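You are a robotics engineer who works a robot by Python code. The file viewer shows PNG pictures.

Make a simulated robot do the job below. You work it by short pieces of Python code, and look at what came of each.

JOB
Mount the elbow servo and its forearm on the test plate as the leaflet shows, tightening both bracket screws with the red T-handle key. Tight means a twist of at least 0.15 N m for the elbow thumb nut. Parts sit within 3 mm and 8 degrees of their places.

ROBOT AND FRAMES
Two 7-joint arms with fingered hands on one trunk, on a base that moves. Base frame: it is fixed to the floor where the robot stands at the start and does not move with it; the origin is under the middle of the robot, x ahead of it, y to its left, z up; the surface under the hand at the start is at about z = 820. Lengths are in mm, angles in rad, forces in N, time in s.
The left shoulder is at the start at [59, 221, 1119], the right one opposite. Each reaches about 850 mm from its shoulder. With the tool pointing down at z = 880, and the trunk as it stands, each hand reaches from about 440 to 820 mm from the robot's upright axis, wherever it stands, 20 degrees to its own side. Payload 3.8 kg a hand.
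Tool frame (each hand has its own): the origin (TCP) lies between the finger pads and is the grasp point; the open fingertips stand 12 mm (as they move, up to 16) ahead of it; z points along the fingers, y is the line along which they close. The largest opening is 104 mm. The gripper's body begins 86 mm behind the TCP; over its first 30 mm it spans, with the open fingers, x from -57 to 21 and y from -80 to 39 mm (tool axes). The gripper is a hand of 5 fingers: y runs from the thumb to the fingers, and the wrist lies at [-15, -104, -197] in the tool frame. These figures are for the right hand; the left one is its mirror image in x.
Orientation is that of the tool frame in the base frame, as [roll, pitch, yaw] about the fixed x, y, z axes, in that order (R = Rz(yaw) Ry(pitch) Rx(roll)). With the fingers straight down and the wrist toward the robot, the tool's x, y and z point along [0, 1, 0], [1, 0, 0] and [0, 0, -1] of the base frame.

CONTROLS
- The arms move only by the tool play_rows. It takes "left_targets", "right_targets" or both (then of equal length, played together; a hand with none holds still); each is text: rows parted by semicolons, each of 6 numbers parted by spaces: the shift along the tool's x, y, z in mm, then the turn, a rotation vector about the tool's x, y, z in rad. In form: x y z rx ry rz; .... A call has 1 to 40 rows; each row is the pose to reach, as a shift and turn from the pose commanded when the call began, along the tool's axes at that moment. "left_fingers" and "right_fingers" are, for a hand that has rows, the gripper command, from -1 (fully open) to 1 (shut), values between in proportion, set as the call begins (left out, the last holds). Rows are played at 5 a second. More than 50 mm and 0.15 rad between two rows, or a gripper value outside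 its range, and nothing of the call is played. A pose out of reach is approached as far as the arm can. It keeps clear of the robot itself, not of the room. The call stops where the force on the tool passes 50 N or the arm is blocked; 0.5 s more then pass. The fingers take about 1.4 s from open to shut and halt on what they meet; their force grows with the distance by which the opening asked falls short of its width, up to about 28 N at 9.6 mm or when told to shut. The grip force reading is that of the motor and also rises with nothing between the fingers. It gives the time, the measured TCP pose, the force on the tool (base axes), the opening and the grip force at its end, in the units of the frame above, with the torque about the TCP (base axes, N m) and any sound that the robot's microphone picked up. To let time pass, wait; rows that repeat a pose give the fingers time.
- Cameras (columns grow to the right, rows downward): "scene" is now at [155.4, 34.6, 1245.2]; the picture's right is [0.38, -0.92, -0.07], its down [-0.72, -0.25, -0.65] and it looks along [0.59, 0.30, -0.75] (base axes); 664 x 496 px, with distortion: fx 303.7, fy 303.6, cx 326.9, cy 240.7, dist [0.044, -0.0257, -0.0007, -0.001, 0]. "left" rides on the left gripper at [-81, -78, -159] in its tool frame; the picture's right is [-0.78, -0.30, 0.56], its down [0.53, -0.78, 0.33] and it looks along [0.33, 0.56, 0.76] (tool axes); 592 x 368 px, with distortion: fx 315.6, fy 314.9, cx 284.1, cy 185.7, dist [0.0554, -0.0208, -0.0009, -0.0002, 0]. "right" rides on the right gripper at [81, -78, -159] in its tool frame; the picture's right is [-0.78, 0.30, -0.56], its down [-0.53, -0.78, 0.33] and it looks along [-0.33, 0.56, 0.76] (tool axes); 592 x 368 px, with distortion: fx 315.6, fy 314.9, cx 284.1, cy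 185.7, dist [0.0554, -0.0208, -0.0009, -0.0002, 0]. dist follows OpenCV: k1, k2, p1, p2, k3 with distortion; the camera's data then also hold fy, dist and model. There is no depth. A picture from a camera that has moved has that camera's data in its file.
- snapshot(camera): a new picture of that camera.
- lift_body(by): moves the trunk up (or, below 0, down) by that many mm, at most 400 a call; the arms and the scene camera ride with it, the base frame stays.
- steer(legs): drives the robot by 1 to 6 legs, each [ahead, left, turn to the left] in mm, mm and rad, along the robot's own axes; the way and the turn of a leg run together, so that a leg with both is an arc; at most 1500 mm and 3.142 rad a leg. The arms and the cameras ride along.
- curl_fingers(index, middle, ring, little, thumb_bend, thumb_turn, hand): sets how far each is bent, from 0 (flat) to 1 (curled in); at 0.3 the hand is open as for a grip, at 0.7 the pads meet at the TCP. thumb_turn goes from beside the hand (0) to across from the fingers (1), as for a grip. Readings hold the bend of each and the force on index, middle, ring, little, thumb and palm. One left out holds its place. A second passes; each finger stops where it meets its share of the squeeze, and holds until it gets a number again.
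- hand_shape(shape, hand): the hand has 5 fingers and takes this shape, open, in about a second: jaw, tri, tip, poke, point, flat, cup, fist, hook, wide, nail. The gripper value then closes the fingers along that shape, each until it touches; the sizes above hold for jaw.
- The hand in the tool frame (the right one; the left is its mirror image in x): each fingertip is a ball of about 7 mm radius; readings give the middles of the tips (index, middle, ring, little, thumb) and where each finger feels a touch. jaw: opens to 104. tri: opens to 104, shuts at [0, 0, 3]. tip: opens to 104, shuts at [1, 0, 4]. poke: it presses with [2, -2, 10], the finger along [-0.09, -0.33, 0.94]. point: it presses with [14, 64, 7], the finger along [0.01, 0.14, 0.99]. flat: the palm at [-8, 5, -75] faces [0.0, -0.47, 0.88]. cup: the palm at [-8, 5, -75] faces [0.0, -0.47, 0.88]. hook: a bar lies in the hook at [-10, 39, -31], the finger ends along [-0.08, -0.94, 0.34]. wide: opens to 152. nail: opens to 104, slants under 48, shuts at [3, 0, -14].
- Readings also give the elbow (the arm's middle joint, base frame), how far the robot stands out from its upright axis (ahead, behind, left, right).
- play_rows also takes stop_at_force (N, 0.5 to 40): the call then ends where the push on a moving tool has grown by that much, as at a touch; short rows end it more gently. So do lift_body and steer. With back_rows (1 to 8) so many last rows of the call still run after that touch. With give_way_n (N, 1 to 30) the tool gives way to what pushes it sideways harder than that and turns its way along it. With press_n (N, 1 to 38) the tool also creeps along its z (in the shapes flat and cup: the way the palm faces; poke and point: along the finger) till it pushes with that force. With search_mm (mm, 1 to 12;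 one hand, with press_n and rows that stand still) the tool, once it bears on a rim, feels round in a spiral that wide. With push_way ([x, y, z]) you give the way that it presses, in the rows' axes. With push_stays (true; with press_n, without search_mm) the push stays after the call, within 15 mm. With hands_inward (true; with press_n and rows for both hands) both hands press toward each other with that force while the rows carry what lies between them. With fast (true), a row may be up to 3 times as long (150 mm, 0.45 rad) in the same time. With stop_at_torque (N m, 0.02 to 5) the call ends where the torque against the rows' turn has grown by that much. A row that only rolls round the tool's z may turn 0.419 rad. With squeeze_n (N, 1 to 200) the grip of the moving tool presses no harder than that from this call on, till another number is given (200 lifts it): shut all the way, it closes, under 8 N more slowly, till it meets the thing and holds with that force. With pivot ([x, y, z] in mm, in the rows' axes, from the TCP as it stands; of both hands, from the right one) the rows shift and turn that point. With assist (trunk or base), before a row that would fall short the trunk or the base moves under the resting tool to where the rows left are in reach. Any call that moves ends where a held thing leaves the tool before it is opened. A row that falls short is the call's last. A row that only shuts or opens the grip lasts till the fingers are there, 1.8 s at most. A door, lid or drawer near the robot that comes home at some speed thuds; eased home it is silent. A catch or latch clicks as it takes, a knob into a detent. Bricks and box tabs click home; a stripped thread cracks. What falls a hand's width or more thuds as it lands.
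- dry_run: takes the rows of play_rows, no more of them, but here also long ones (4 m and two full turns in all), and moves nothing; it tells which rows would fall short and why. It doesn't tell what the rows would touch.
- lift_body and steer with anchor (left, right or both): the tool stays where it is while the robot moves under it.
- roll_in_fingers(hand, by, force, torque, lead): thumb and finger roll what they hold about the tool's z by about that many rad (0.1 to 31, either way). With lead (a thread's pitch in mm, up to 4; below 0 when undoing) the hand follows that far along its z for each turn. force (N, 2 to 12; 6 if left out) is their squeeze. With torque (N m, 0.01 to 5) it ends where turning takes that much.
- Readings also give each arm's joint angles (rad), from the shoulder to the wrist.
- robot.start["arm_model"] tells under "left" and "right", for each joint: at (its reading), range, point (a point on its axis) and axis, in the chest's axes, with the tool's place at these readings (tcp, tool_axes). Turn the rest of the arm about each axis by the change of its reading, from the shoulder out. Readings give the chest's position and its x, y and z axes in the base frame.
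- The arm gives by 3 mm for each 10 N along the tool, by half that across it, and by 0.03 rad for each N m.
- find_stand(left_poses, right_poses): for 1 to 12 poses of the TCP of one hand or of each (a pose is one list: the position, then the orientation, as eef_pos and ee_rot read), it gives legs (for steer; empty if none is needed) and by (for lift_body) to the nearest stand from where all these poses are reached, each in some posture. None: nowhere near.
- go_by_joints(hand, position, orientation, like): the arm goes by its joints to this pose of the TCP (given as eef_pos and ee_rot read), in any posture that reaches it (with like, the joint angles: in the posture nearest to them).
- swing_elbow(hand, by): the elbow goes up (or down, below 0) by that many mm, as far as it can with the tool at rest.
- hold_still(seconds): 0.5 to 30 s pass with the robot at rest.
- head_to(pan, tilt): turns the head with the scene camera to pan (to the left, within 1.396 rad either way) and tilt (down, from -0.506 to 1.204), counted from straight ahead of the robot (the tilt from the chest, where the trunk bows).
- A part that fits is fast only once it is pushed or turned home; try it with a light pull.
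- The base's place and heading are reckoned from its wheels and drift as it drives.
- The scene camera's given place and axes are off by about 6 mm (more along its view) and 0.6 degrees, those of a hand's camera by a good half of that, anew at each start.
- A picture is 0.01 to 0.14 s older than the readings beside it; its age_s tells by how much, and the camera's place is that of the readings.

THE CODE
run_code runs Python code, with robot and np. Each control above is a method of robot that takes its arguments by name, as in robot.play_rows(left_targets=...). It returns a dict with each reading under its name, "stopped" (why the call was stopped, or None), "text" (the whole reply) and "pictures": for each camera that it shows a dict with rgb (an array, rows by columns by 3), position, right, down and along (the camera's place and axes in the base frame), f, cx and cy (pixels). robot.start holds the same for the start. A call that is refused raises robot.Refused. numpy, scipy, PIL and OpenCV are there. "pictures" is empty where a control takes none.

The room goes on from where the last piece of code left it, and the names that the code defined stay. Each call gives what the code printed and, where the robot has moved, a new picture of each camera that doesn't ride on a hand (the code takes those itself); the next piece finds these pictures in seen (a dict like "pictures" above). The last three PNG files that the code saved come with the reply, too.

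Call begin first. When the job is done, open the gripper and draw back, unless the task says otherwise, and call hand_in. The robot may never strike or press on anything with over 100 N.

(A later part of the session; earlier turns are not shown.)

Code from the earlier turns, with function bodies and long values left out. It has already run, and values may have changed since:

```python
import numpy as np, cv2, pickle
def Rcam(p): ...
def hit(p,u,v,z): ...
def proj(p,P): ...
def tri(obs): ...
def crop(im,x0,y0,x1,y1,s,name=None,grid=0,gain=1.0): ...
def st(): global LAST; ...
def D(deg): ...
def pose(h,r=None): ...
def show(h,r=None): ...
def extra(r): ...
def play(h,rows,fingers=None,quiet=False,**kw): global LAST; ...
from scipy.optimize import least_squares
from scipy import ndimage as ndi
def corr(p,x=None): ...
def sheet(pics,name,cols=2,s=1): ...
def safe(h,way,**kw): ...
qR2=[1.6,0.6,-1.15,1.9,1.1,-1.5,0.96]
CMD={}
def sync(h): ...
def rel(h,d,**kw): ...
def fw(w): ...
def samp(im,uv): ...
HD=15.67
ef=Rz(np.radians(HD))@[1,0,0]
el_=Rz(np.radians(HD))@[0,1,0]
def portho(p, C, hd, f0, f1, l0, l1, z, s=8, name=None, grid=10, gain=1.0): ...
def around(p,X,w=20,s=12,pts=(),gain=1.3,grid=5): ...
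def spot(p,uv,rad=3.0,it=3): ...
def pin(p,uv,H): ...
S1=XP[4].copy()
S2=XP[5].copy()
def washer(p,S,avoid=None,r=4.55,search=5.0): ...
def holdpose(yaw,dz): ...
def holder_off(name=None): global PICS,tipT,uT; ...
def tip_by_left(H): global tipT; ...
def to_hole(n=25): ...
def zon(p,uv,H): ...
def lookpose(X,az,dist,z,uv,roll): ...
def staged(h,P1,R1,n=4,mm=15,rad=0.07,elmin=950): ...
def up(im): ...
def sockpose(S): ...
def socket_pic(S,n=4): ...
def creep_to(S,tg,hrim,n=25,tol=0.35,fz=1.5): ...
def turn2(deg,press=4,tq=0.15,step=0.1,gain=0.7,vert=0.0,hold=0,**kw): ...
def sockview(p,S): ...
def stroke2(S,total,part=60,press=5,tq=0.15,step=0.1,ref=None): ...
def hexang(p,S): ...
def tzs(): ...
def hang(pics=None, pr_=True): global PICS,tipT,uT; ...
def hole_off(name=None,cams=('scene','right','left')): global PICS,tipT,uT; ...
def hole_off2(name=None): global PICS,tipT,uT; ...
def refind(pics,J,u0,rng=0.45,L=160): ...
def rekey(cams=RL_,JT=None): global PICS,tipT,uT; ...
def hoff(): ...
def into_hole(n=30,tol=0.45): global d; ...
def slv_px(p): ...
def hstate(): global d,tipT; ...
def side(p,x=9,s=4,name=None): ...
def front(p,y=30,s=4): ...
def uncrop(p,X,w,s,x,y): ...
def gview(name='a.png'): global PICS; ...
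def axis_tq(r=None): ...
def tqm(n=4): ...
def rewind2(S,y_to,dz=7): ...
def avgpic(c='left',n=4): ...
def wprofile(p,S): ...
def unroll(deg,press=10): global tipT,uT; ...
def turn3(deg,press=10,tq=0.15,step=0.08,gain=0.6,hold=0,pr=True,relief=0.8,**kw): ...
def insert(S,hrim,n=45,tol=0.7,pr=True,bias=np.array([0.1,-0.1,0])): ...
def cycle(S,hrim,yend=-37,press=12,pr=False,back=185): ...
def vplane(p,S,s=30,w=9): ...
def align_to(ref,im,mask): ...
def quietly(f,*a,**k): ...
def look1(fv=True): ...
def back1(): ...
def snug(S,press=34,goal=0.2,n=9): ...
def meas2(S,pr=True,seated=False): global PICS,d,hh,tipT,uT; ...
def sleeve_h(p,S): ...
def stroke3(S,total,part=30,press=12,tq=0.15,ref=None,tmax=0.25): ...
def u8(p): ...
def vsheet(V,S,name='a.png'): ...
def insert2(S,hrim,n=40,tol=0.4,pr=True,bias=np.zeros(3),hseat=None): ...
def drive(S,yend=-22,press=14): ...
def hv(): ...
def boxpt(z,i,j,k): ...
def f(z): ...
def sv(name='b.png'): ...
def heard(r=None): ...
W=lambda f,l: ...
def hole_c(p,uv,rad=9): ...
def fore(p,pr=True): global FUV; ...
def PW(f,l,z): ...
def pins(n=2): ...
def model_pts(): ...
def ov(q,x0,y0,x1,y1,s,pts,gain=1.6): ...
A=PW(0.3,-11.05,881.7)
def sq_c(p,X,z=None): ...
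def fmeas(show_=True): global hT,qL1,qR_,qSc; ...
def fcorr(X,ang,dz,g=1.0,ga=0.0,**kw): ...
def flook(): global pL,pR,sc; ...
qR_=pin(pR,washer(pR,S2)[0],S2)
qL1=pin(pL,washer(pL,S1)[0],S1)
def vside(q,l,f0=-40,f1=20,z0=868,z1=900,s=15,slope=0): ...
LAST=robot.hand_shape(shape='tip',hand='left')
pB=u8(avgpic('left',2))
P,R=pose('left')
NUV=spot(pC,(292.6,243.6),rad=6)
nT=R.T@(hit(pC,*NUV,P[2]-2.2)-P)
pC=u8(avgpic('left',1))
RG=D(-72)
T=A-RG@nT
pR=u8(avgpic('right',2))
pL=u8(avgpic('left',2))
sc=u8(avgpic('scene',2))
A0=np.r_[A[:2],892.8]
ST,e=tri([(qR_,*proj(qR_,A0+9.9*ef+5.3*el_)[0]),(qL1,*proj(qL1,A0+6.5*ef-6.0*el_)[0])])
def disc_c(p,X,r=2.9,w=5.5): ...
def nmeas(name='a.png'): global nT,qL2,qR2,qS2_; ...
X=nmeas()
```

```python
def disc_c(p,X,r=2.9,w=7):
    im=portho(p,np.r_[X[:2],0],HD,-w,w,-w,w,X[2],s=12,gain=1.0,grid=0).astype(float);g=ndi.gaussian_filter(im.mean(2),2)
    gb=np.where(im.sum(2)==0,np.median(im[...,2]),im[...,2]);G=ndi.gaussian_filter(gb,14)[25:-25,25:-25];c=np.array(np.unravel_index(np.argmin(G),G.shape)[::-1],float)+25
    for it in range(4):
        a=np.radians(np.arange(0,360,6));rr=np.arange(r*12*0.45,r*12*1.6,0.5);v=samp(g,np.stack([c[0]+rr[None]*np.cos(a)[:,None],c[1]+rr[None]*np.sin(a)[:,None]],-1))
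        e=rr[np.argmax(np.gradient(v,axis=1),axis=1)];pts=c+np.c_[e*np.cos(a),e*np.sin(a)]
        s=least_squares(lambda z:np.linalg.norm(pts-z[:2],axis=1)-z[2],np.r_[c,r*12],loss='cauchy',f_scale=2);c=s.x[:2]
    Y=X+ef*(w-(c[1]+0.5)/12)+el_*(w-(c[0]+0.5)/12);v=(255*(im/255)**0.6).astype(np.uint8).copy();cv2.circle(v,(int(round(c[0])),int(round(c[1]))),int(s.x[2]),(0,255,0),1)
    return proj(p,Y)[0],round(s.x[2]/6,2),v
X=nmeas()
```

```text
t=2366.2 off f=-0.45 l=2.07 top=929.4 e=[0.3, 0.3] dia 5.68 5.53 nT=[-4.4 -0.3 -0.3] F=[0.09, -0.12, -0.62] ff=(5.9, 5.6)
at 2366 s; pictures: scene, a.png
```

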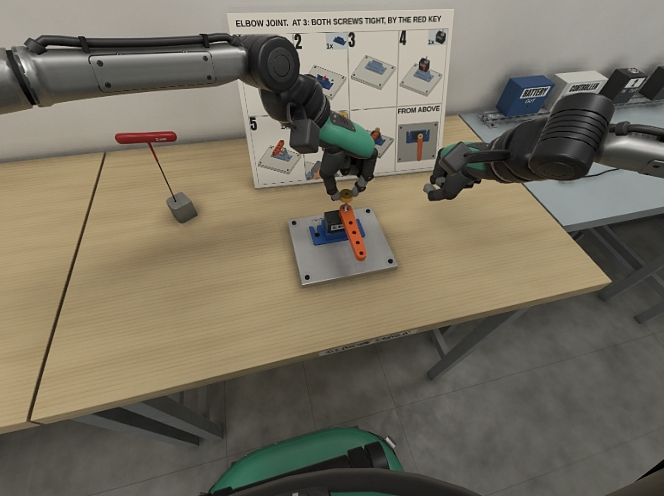

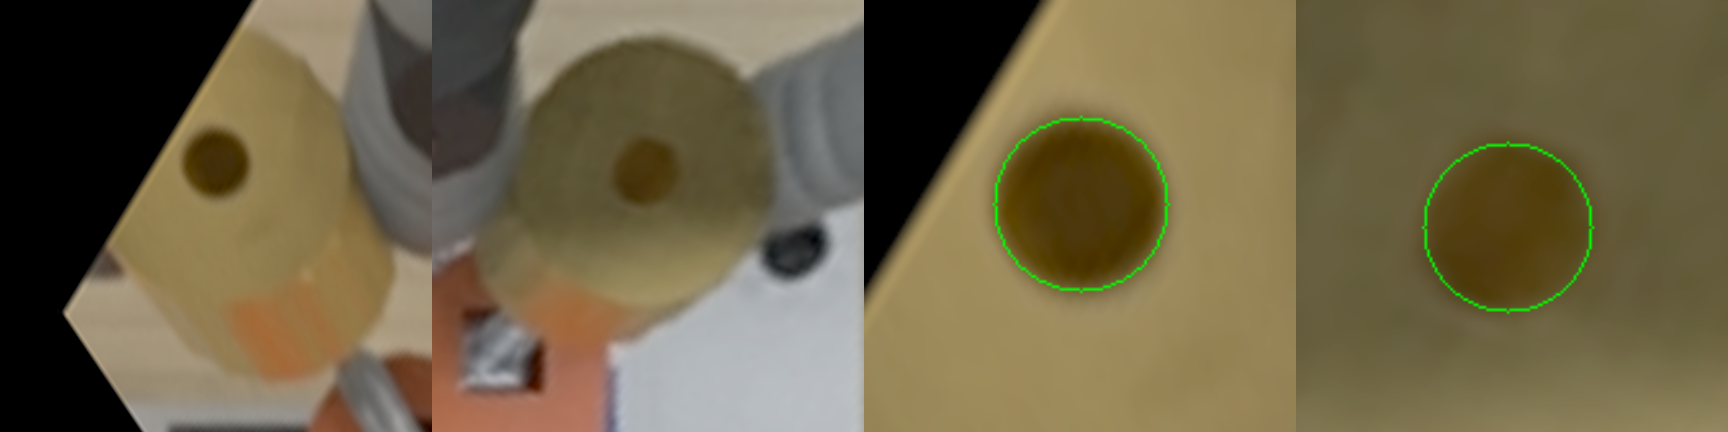

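```python
def ncorr(X,dz,g=0.6,**kw):
    dd=(ST-X)*g;dd[2]=dz;return rel('left',dd,mm=kw.pop('mm',1.5),g=0,quiet=True,**kw)
sync('left');ncorr(X,-8,g=0.8,stop_at_force=2);X=nmeas()
for i in range(8):
    if np.linalg.norm((X-ST)[:2])<0.45 and X[2]<921: break
    ncorr(X,float(np.clip(920-X[2],-1.5,0.5))*0.6,g=0.5);X=nmeas()
```

```text
t=2368.4 off f=0.44 l=0.53 top=921.7 e=[0.08, 0.08] dia 5.54 5.47 nT=[-3.9  0.2 -0.6] F=[-0.27, -0.21, -0.58] ff=(5.9, 5.5)
t=2369.4 off f=0.66 l=0.38 top=921.5 e=[0.08, 0.08] dia 5.45 5.49 nT=[-3.8  0.2 -0.8] F=[-0.02, 0.0, 0.17] ff=(5.8, 5.6)
t=2370.4 off f=-0.55 l=-0.36 top=920.4 e=[0.04, 0.04] dia 5.63 5.6 nT=[-4.6 -1.3  0.6] F=[0.51, 0.17, -0.89] ff=(6.0, 5.6)
t=2371.2 off f=-0.53 l=-0.30 top=920.4 e=[0.06, 0.06] dia 5.64 5.61 nT=[-4.5 -1.3  0.6] F=[-0.08, -0.11, -0.23] ff=(5.9, 5.7)
t=2372.2 off f=0.01 l=0.48 top=919.9 e=[0.13, 0.13] dia 5.56 5.53 nT=[-3.6 -0.3 -1.8] F=[0.31, -0.24, -0.46] ff=(6.0, 5.5)
t=2373.2 off f=-0.06 l=-0.39 top=920.2 e=[0.1, 0.1] dia 5.58 5.47 nT=[-4.7  0.6 -1.5] F=[0.07, 0.09, -0.62] ff=(5.6, 5.7)
at 2373 s; pictures: scene, a.png
```

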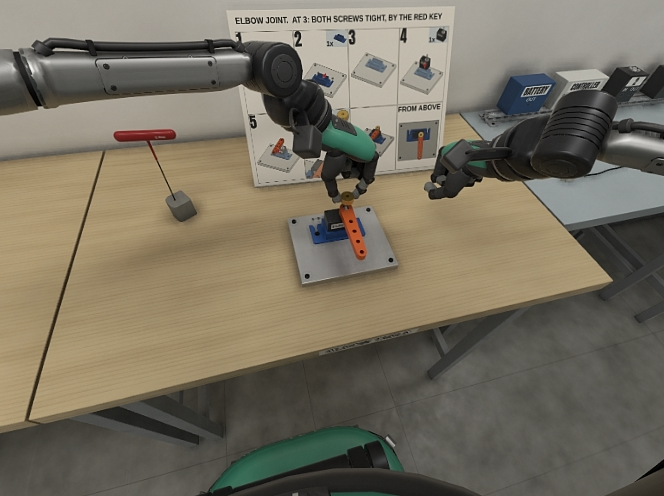

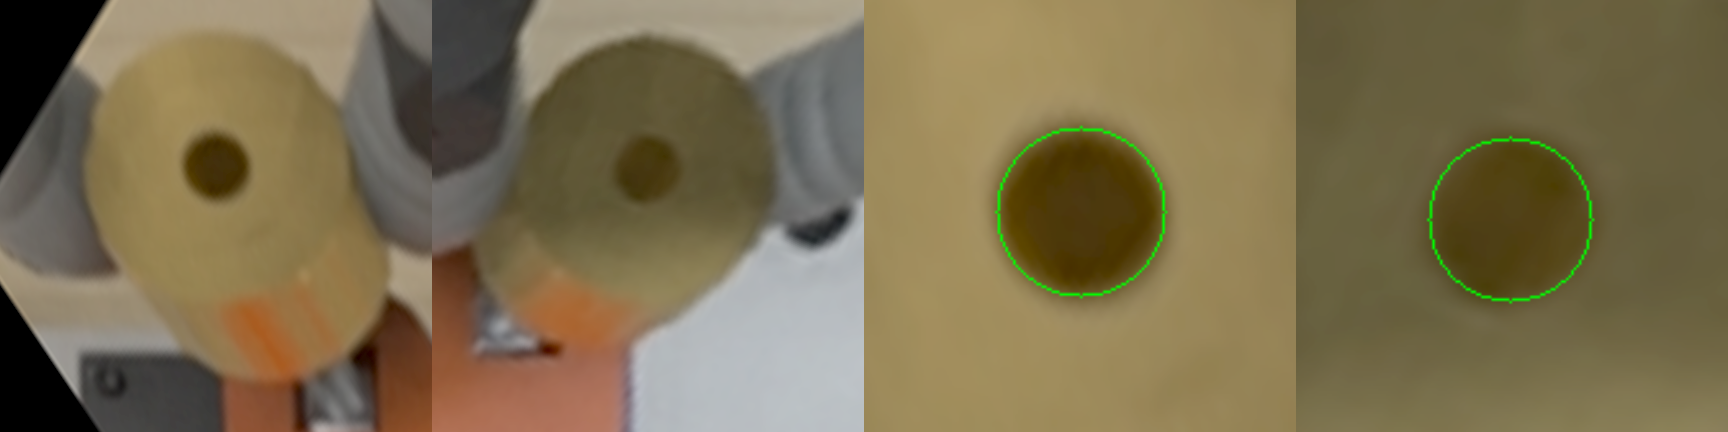

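```python
for i in range(10):
    r=ncorr(X,-1.5,g=0.25,mm=0.8);h1=heard(r);X=nmeas();print(h1,heard())
    if LAST['left_mean force'][2]>0.7 or np.linalg.norm((X-ST)[:2])>1.2: break
sheet([around(q,np.r_[A[:2],905],45,7,gain=1.6,grid=0) for q in (qR2,qL2,qS2_)],'b.png',3)
```

```text
t=2374.5 off f=0.52 l=0.17 top=919.0 e=[0.1, 0.1] dia 5.51 5.42 nT=[-3.7 -0.6 -0.5] F=[0.1, 0.01, -0.61] ff=(6.4, 6.2)
[] []
t=2375.7 off f=0.21 l=0.07 top=917.1 e=[0.04, 0.04] dia 5.58 5.47 nT=[-5.5 -0.3 -1.1] F=[0.05, 0.23, -0.46] ff=(6.4, 6.1)
[] []
t=2376.6 off f=0.28 l=-0.16 top=915.8 e=[0.09, 0.09] dia 5.55 5.43 nT=[-4.9 -0.6 -1.1] F=[-0.47, -0.12, 0.24] ff=(6.3, 6.1)
[] []
t=2377.7 off f=-0.15 l=-0.38 top=914.3 e=[0.01, 0.01] dia 5.58 5.5 nT=[-3.8  0.2 -0.7] F=[0.16, 0.14, -0.15] ff=(6.4, 6.1)
[] []
t=2379.1 off f=0.10 l=0.22 top=913.0 e=[0.0, 0.0] dia 5.57 5.35 nT=[-4.2  0.6 -2.3] F=[-0.11, -0.14, -0.34] ff=(6.5, 6.0)
[] []
t=2380.1 off f=0.23 l=0.09 top=911.2 e=[0.05, 0.05] dia 5.45 5.34 nT=[-5.9  0.7 -0.5] F=[-0.64, 0.06, -0.45] ff=(6.2, 6.2)
[] []
t=2381.3 off f=0.13 l=0.12 top=911.0 e=[0.09, 0.09] dia 5.47 5.33 nT=[-2.8 -0.9 -2.1] F=[0.11, 0.52, 2.68] ff=(6.4, 6.9)
[] []
at 2381 s; pictures: scene, a.png, b.png
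```

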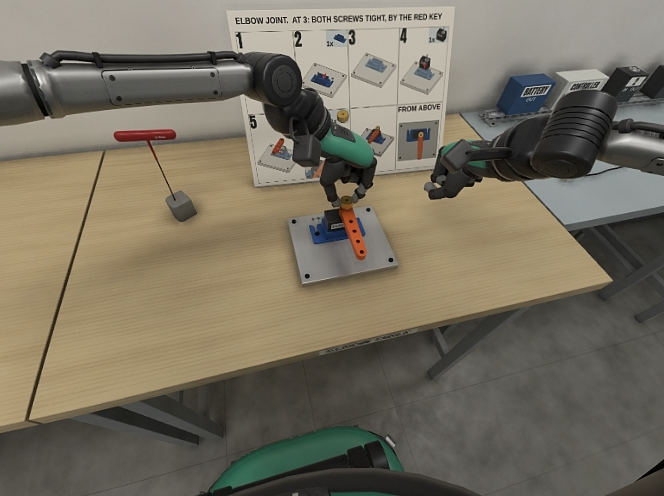

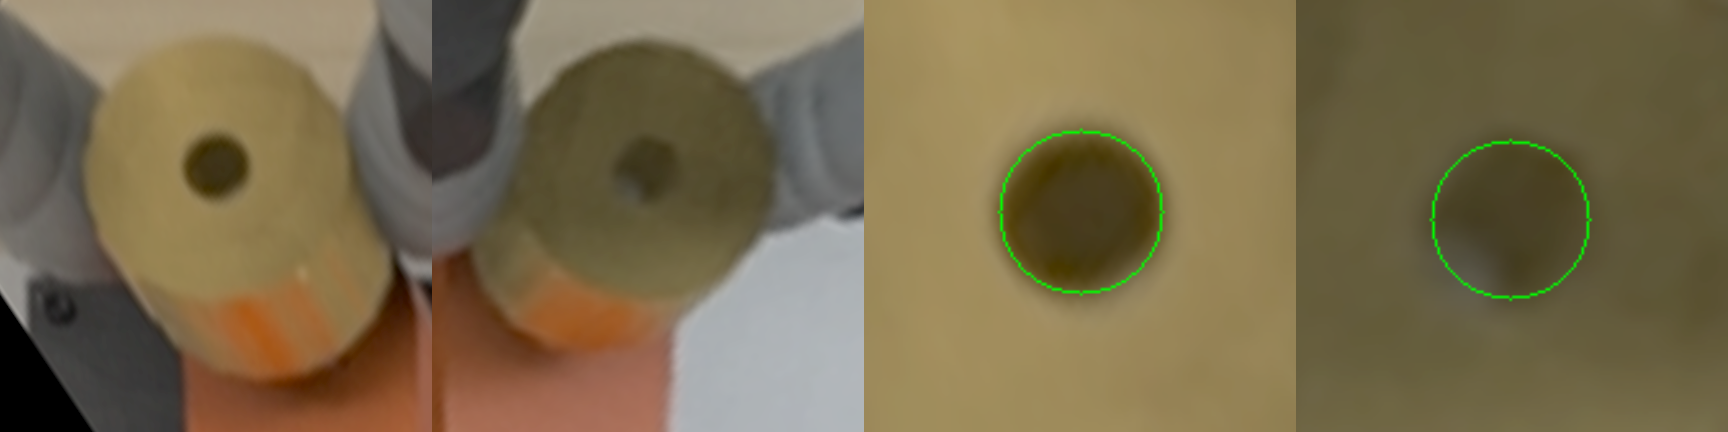

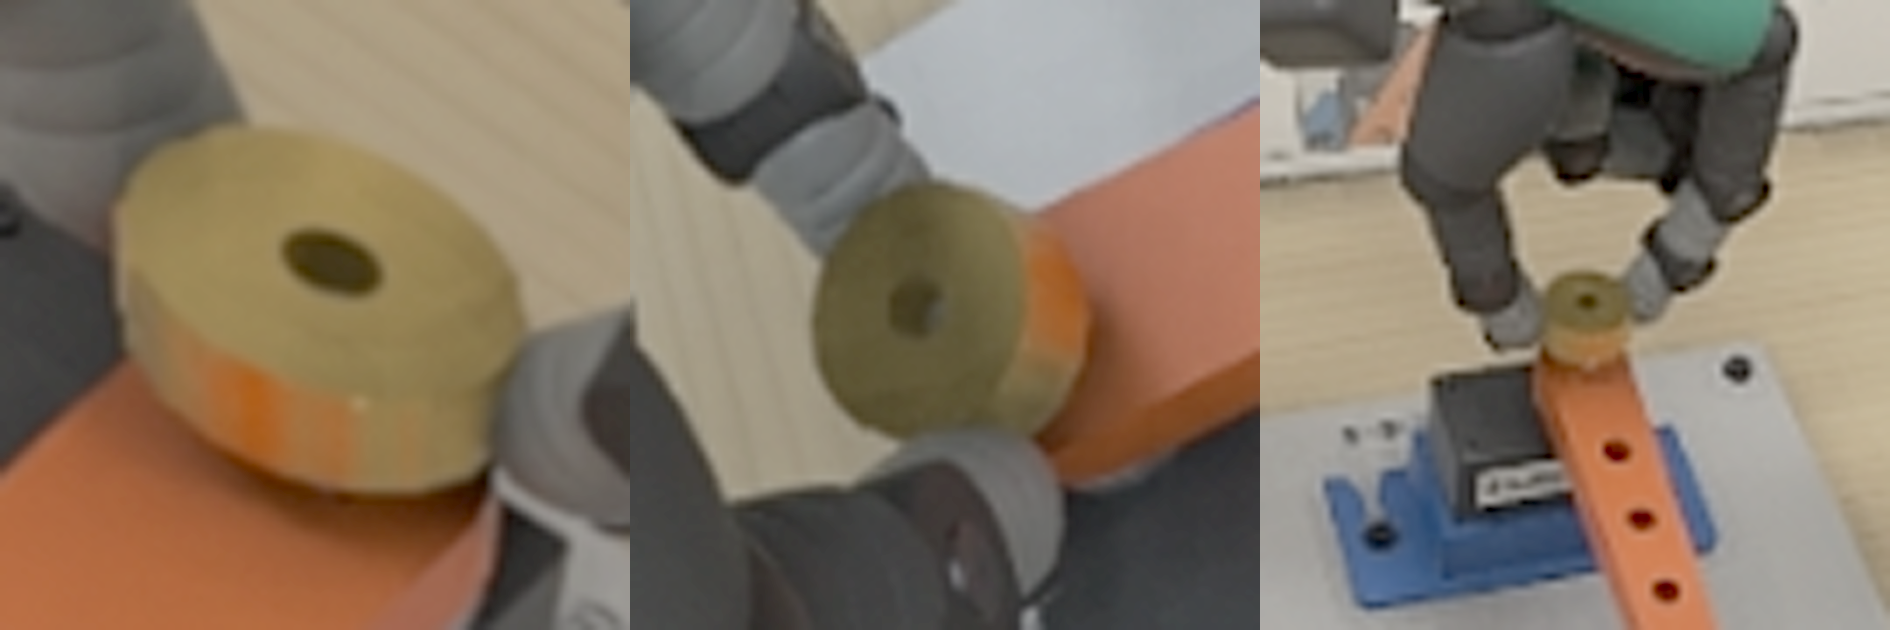

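```python
rel('left',[0,0,0.8],mm=1,g=0,quiet=True);play('left',[np.zeros(6)]*4,fw(30),True);show('left');print(heard())
X=nmeas();P,R=pose('left')
off=R@np.array([-4.2,0,0]);rel('left',off+[0,0,-2.0],mm=1.5,g=0,quiet=True);nT=np.array([0,0,-3.]);X=nmeas();show('left');print(LAST['left_fingertips'])
sheet([around(q,np.r_[A[:2],905],45,7,gain=1.6,grid=0) for q in (qR2,qL2,qS2_)],'b.png',3)
```

```text
[left] t=2383.6 P=[500.6 -25.1 908.7] yaw=-72.2 tilt=0.3 F=[0.2, 0.2, -1.0] T=[0.01, -0.03, -0.01] w=30.0 ff=[0.0, 0.0, 0.1, 0.0, 0.1, 0.1] el=[265.2, 318.5, 1163.6] stop=None
[]
t=2384.1 off f=0.09 l=0.22 top=911.1 e=[0.1, 0.1] dia 5.45 5.42 nT=[-3.  -1.  -2.4] F=[0.3, 0.01, 0.04] ff=(0.0, 0.1)
t=2385.6 off f=-0.25 l=0.02 top=911.6 e=[0.09, 0.09] dia 5.43 5.41 nT=[-1.5 -0.6 -6.4] F=[-0.06, -0.09, 0.16] ff=(0.0, 0.0)
[left] t=2385.6 P=[498.8 -25.3 905.2] yaw=-72.2 tilt=0.3 F=[0.8, 0.2, 0.8] T=[0.03, 0.02, 0.03] w=30.0 ff=[0.0, 0.0, 0.0, 0.1, 0.0, 0.0] el=[266.4, 321.3, 1163.9] stop=None
[[-0.6, 21.8, 4.1], [8.1, -4.3, -46.7], [24.5, -7.2, -55.7], [36.1, -8.2, -61.9], [-0.6, -23.5, 2.8]]
at 2386 s; pictures: scene, a.png, b.png
```

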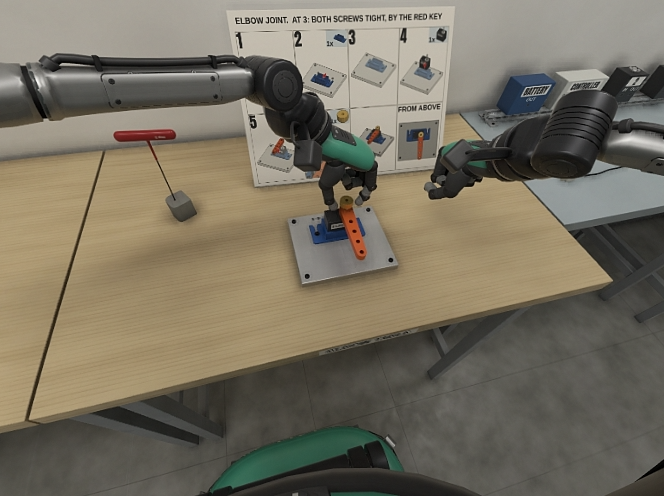

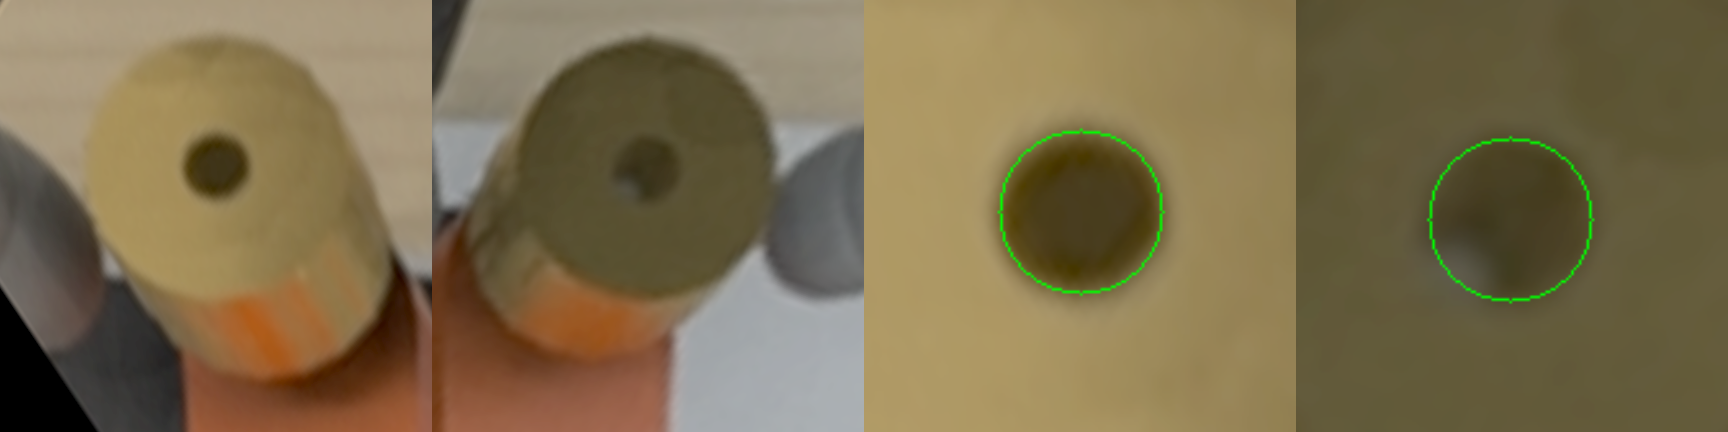

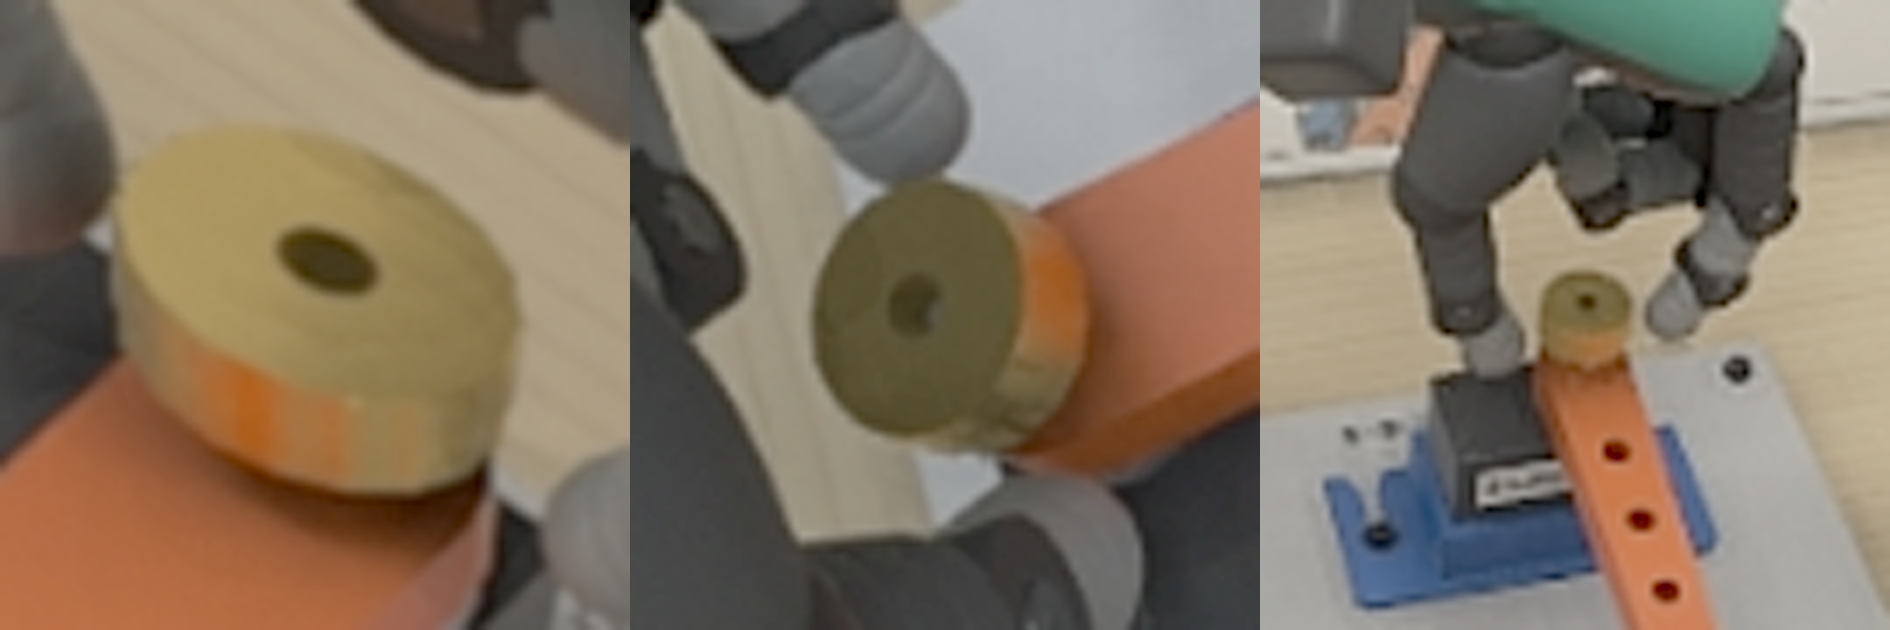

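```python
def ntool(X):
    raw=corr(qL2['raw']) if 'raw' in qL2 else None
    c=(X-qL2['position'])@Rcam(qL2);return qL2['tR'].T@(raw['position']+Rcam(raw)@c-qL2['tP'])
print(ntool(X))
goal=np.array([-0.5,-0.6,-2.0])
for i in range(3):
    e=ntool(X)-goal
    if np.linalg.norm(e)<0.8: break
    rel('left',pose('left')[1]@e*0.7,mm=1.5,g=0,quiet=True);X=nmeas(None);print(ntool(X))
```

```text
[-1.014  0.009 -6.615]
t=2387.1 off f=0.04 l=0.14 top=911.2 e=[0.05, 0.05] dia 5.44 5.45 nT=[-0.4 -2.  -0.2] F=[0.42, -0.23, -0.25] ff=(0.1, 0.1)
[-0.358 -1.946 -0.227]
t=2388.1 off f=-0.09 l=0.14 top=911.3 e=[0.14, 0.14] dia 5.43 5.49 nT=[-0.2 -0.8 -2.7] F=[0.38, 0.12, 0.54] ff=(0.1, 0.0)
[ 0.608 -0.66  -2.963]
t=2389.1 off f=-0.03 l=0.08 top=911.4 e=[0.02, 0.02] dia 5.42 5.46 nT=[-0.7  0.7 -1.6] F=[0.06, 0.11, -0.23] ff=(0.1, 0.1)
[-0.989  0.812 -1.507]
at 2389 s; pictures: scene
```

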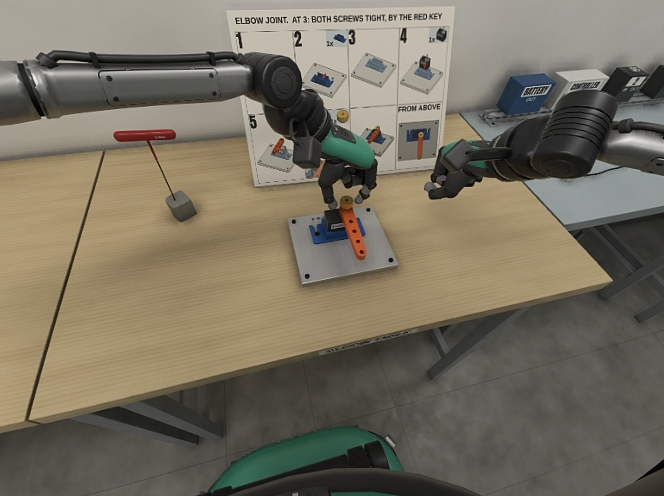

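```python
LAST=robot.roll_in_fingers(hand='left',by=6.28,lead=0.8,force=6,torque=0.1);r=LAST;sync('left');show('left');extra(r)
X=nmeas();sheet([around(q,np.r_[A[:2],905],45,7,gain=1.6,grid=0) for q in (qR2,qL2,qS2_)],'b.png',3)
```

```text
[left] t=2412.0 P=[498.2 -24.9 908.9] yaw=-72.2 tilt=0.3 F=[1.0, 1.0, 0.0] T=[-0.02, 0.01, 0.03] w=24.7 ff=[0.0, 0.1, 0.0, 0.1, 0.0, 0.0] el=[260.8, 319.0, 1163.5] stop=None
   > left_mean force: [0.64, -0.19, 0.2]
   > right_mean force: [0.0, -0.15, 0.22]
   > fingers rolled: 6.248
   > strokes: 10
t=2412.5 off f=-0.11 l=-0.03 top=910.5 e=[0.06, 0.06] dia 5.44 5.55 nT=[-0.9  0.1 -1.6] F=[0.04, 0.1, 0.05] ff=(0.1, 0.0)
at 2413 s; pictures: scene, a.png, b.png
```

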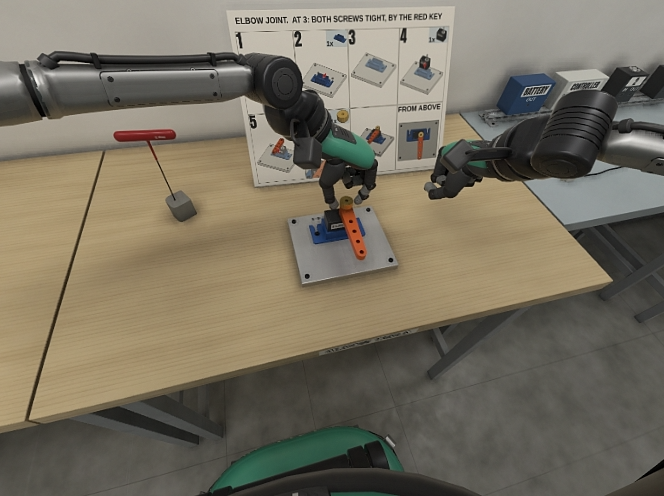

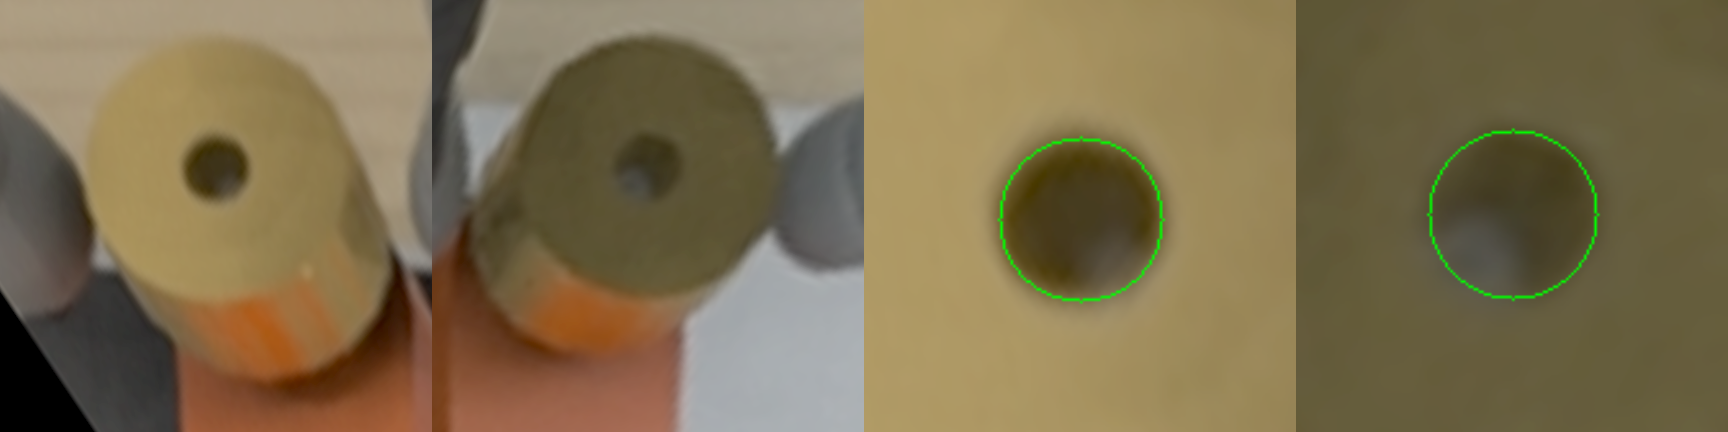

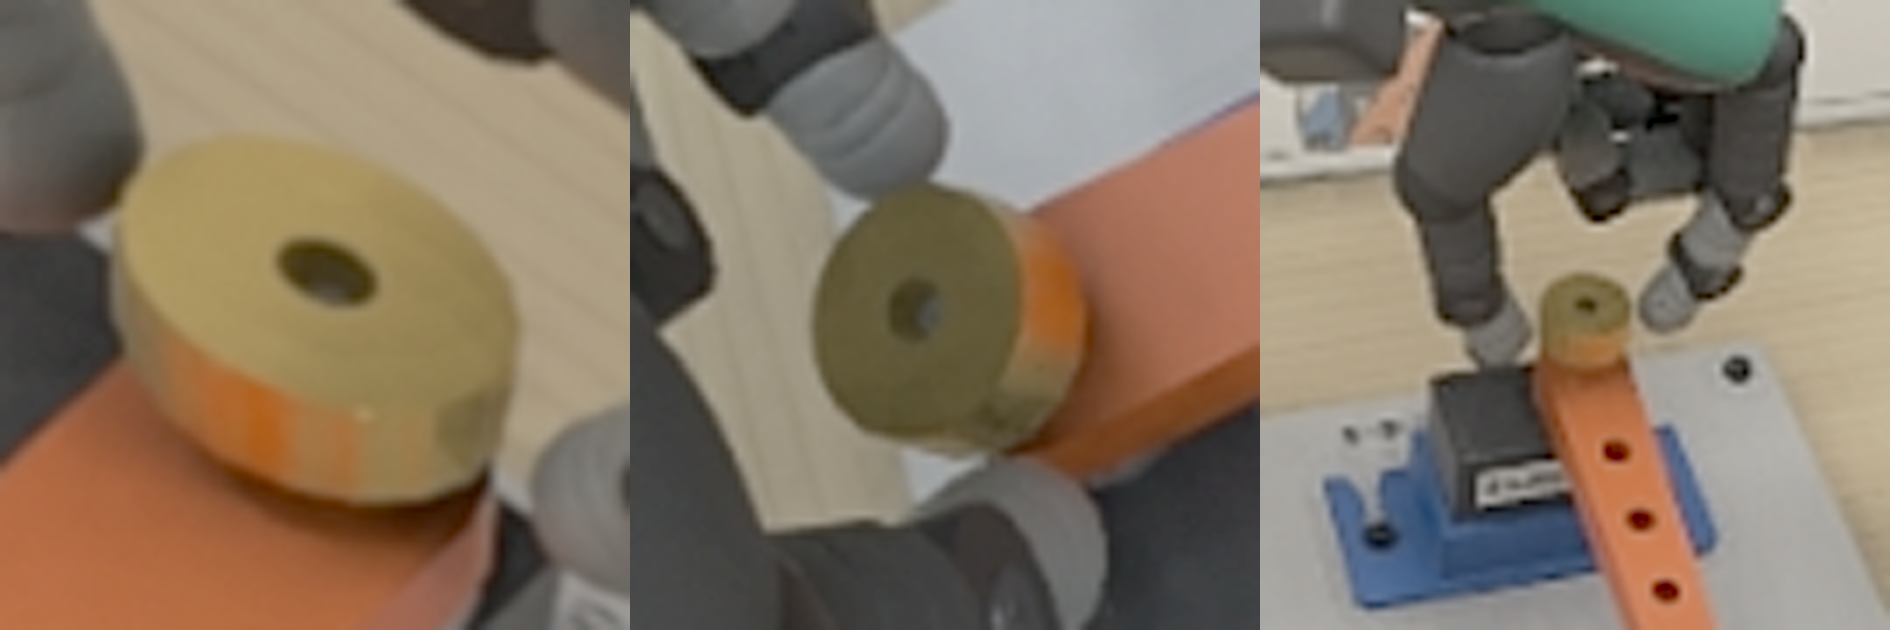

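```python
LAST=robot.roll_in_fingers(hand='left',by=18,lead=0.8,force=6,torque=0.1);r=LAST;sync('left');show('left');extra(r)
X=nmeas();sheet([around(q,np.r_[A[:2],903],45,7,gain=1.6,grid=0) for q in (qR2,qL2,qS2_)],'b.png',3)
```

```text
[left] t=2460.1 P=[499.2 -26.4 906. ] yaw=-111.8 tilt=0.2 F=[2.0, -1.4, 2.0] T=[-0.05, 0.01, 0.04] w=19.8 ff=[4.6, 0.0, 0.1, 0.1, 2.7, 0.1] el=[277.6, 243.1, 1127.2] stop=it has come off its thread and is still held
   > left_touch: [[-0.9, 11.0, 3.0], -, -, -, [-1.3, -10.4, 3.4]]
   > heard: pop
   > fingers rolled: 13.369
   > strokes: 20
   > stopped: it has come off its thread and is still held
t=2460.6 off f=-8.28 l=0.44 top=914.0 e=[1.79, 1.79] dia 5.5 7.18 nT=[-9.1  4.2 -7.9] F=[1.68, -2.21, 1.71] ff=(7.3, 4.6)
at 2461 s; pictures: scene, a.png, b.png
```

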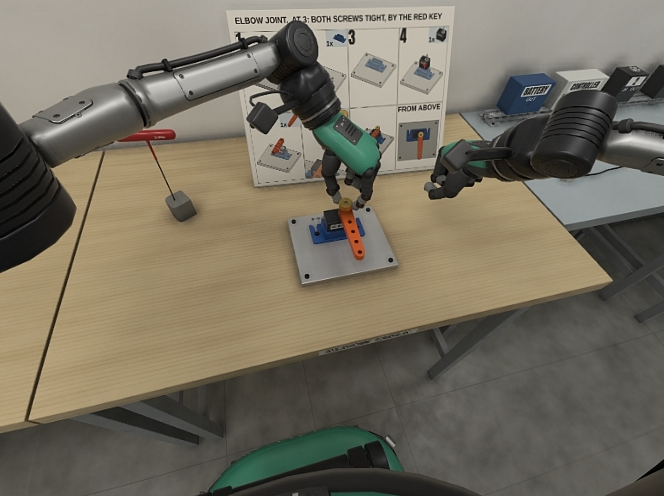

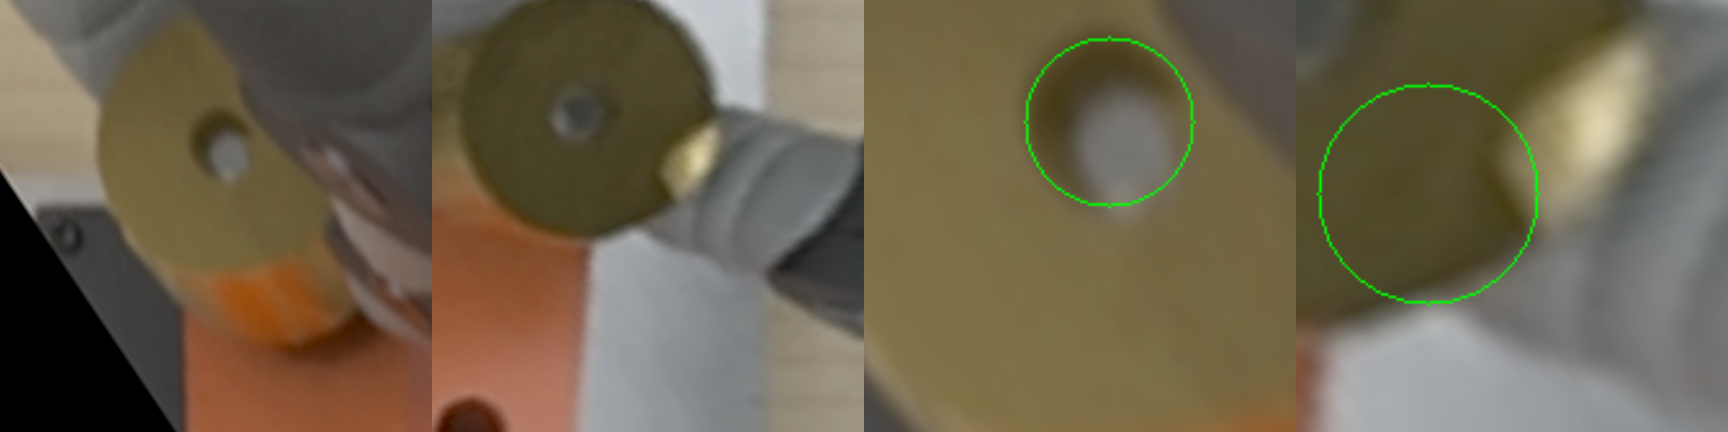

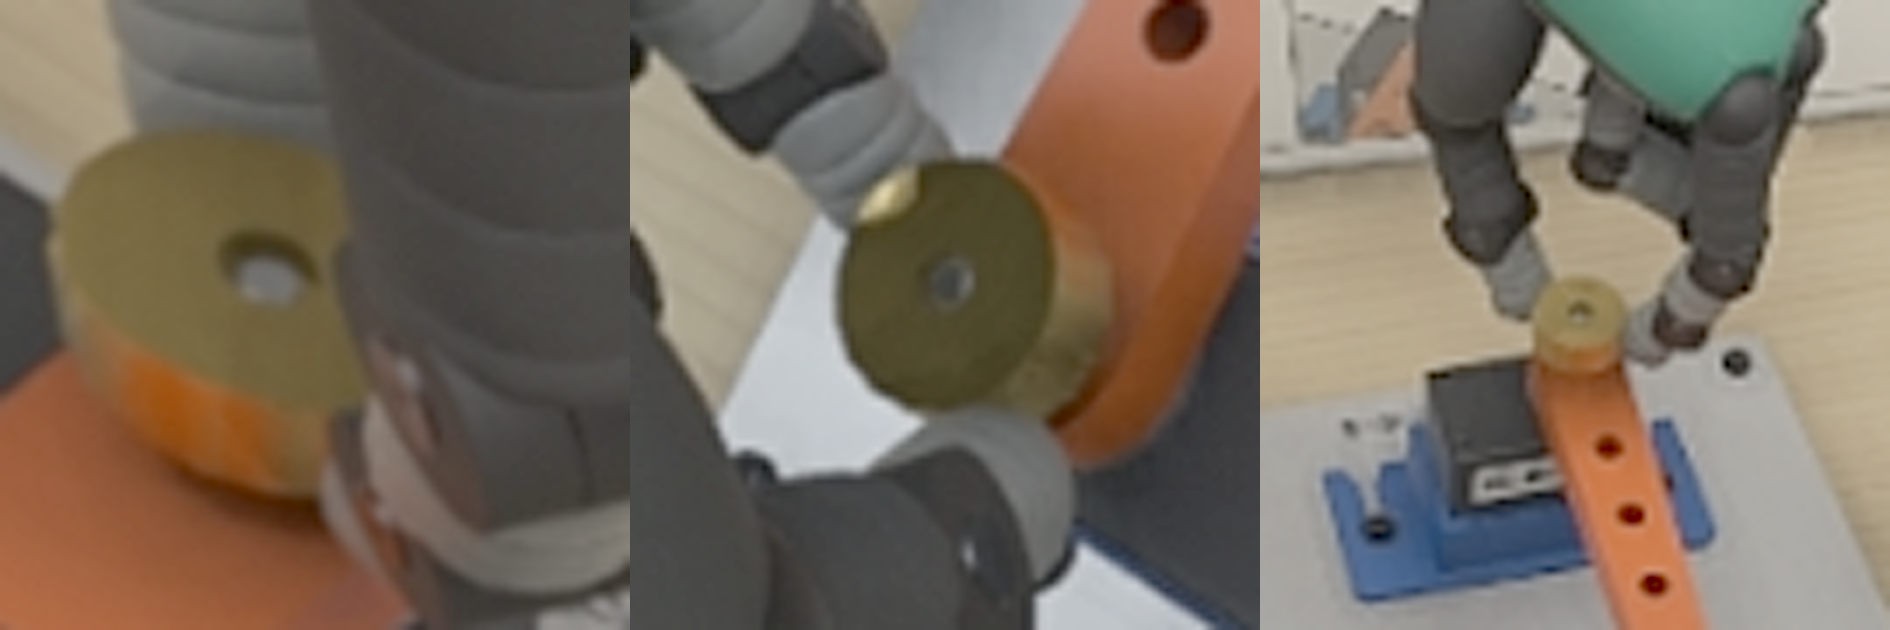

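```python
print(r['text'][-600:])
play('left',[np.zeros(6)]*4,fw(34),True);show('left');print(heard())
sync('left');P,R=CMD['left'];safe('left',[(P+[0,0,25],None),(np.r_[ST[:2],935],D(-72))],mm=6,rad=0.07,quiet=True,stop_at_force=3);print(heard());st();show('left')
pR=u8(avgpic('right',3));pL=u8(avgpic('left',3));pS=u8(avgpic('scene',3))
qR3=pin(pR,washer(pR,S2)[0],S2);qL3=pin(pL,washer(pL,S1)[0],S1);qS3=pin(pS,washer(pS,S1)[0],S1)
sheet([crop(qR_,0,10,140,160,6,gain=1.6,grid=10),crop(qR3,0,10,140,160,6,gain=1.6,grid=10)],'a.png',2)
sheet([around(qL1,np.r_[A[:2],875],70,6,gain=1.6,grid=10),around(qL3,np.r_[A[:2],875],70,6,gain=1.6,grid=10)],'b.png',2)
```

```text
5.8, -5.3, -58.0], [-8.8, -6.8, -58.0], [-25.2, -10.5, -62.7], [-37.0, -9.8, -66.6], [20.1, 17.3, -18.4]]
right_joint angles: [1.127, 1.614, -1.204, 2.316, 0.894, -0.951, 0.967]
right_elbow: [201.8, -477.9, 1161.8]
trunk travel left (down, up): [-238.0, 219.0]
robot x, y, heading: [0.9, -0.9, 0.271]
stands out: [611.0, 346.0, 326.0, 582.0]
chest position: [6.8, 0.3, 1165.9]
chest axes: [[0.9556, 0.2664, -0.1264], [-0.2684, 0.9633, 0.0006], [0.1219, 0.0333, 0.992]]
head pan, tilt: [-0.248, 0.801]
heard: pop
fingers rolled: 13.369
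strokes: 20
stopped: it has come off its thread and is still held
[left] t=2462.4 P=[497.8 -25.7 907. ] yaw=-111.8 tilt=0.1 F=[-0.9, -1.1, -0.3] T=[-0.04, 0.0, 0.0] w=35.1 ff=[0.0, 0.0, 0.0, 0.0, 0.1, 0.0] el=[276.6, 246.9, 1126.8] stop=None
[]
[]
[left] t=2466.4 P=[499.1 -25.3 934.2] yaw=-72.4 tilt=0.3 F=[0.1, 1.4, 0.8] T=[0.0, -0.03, -0.02] w=35.1 ff=[0.0, 0.1, 0.1, 0.1, 0.0, 0.0] el=[259.6, 325.6, 1164.1] stop=None
at 2466 s; pictures: scene, a.png, b.png
```

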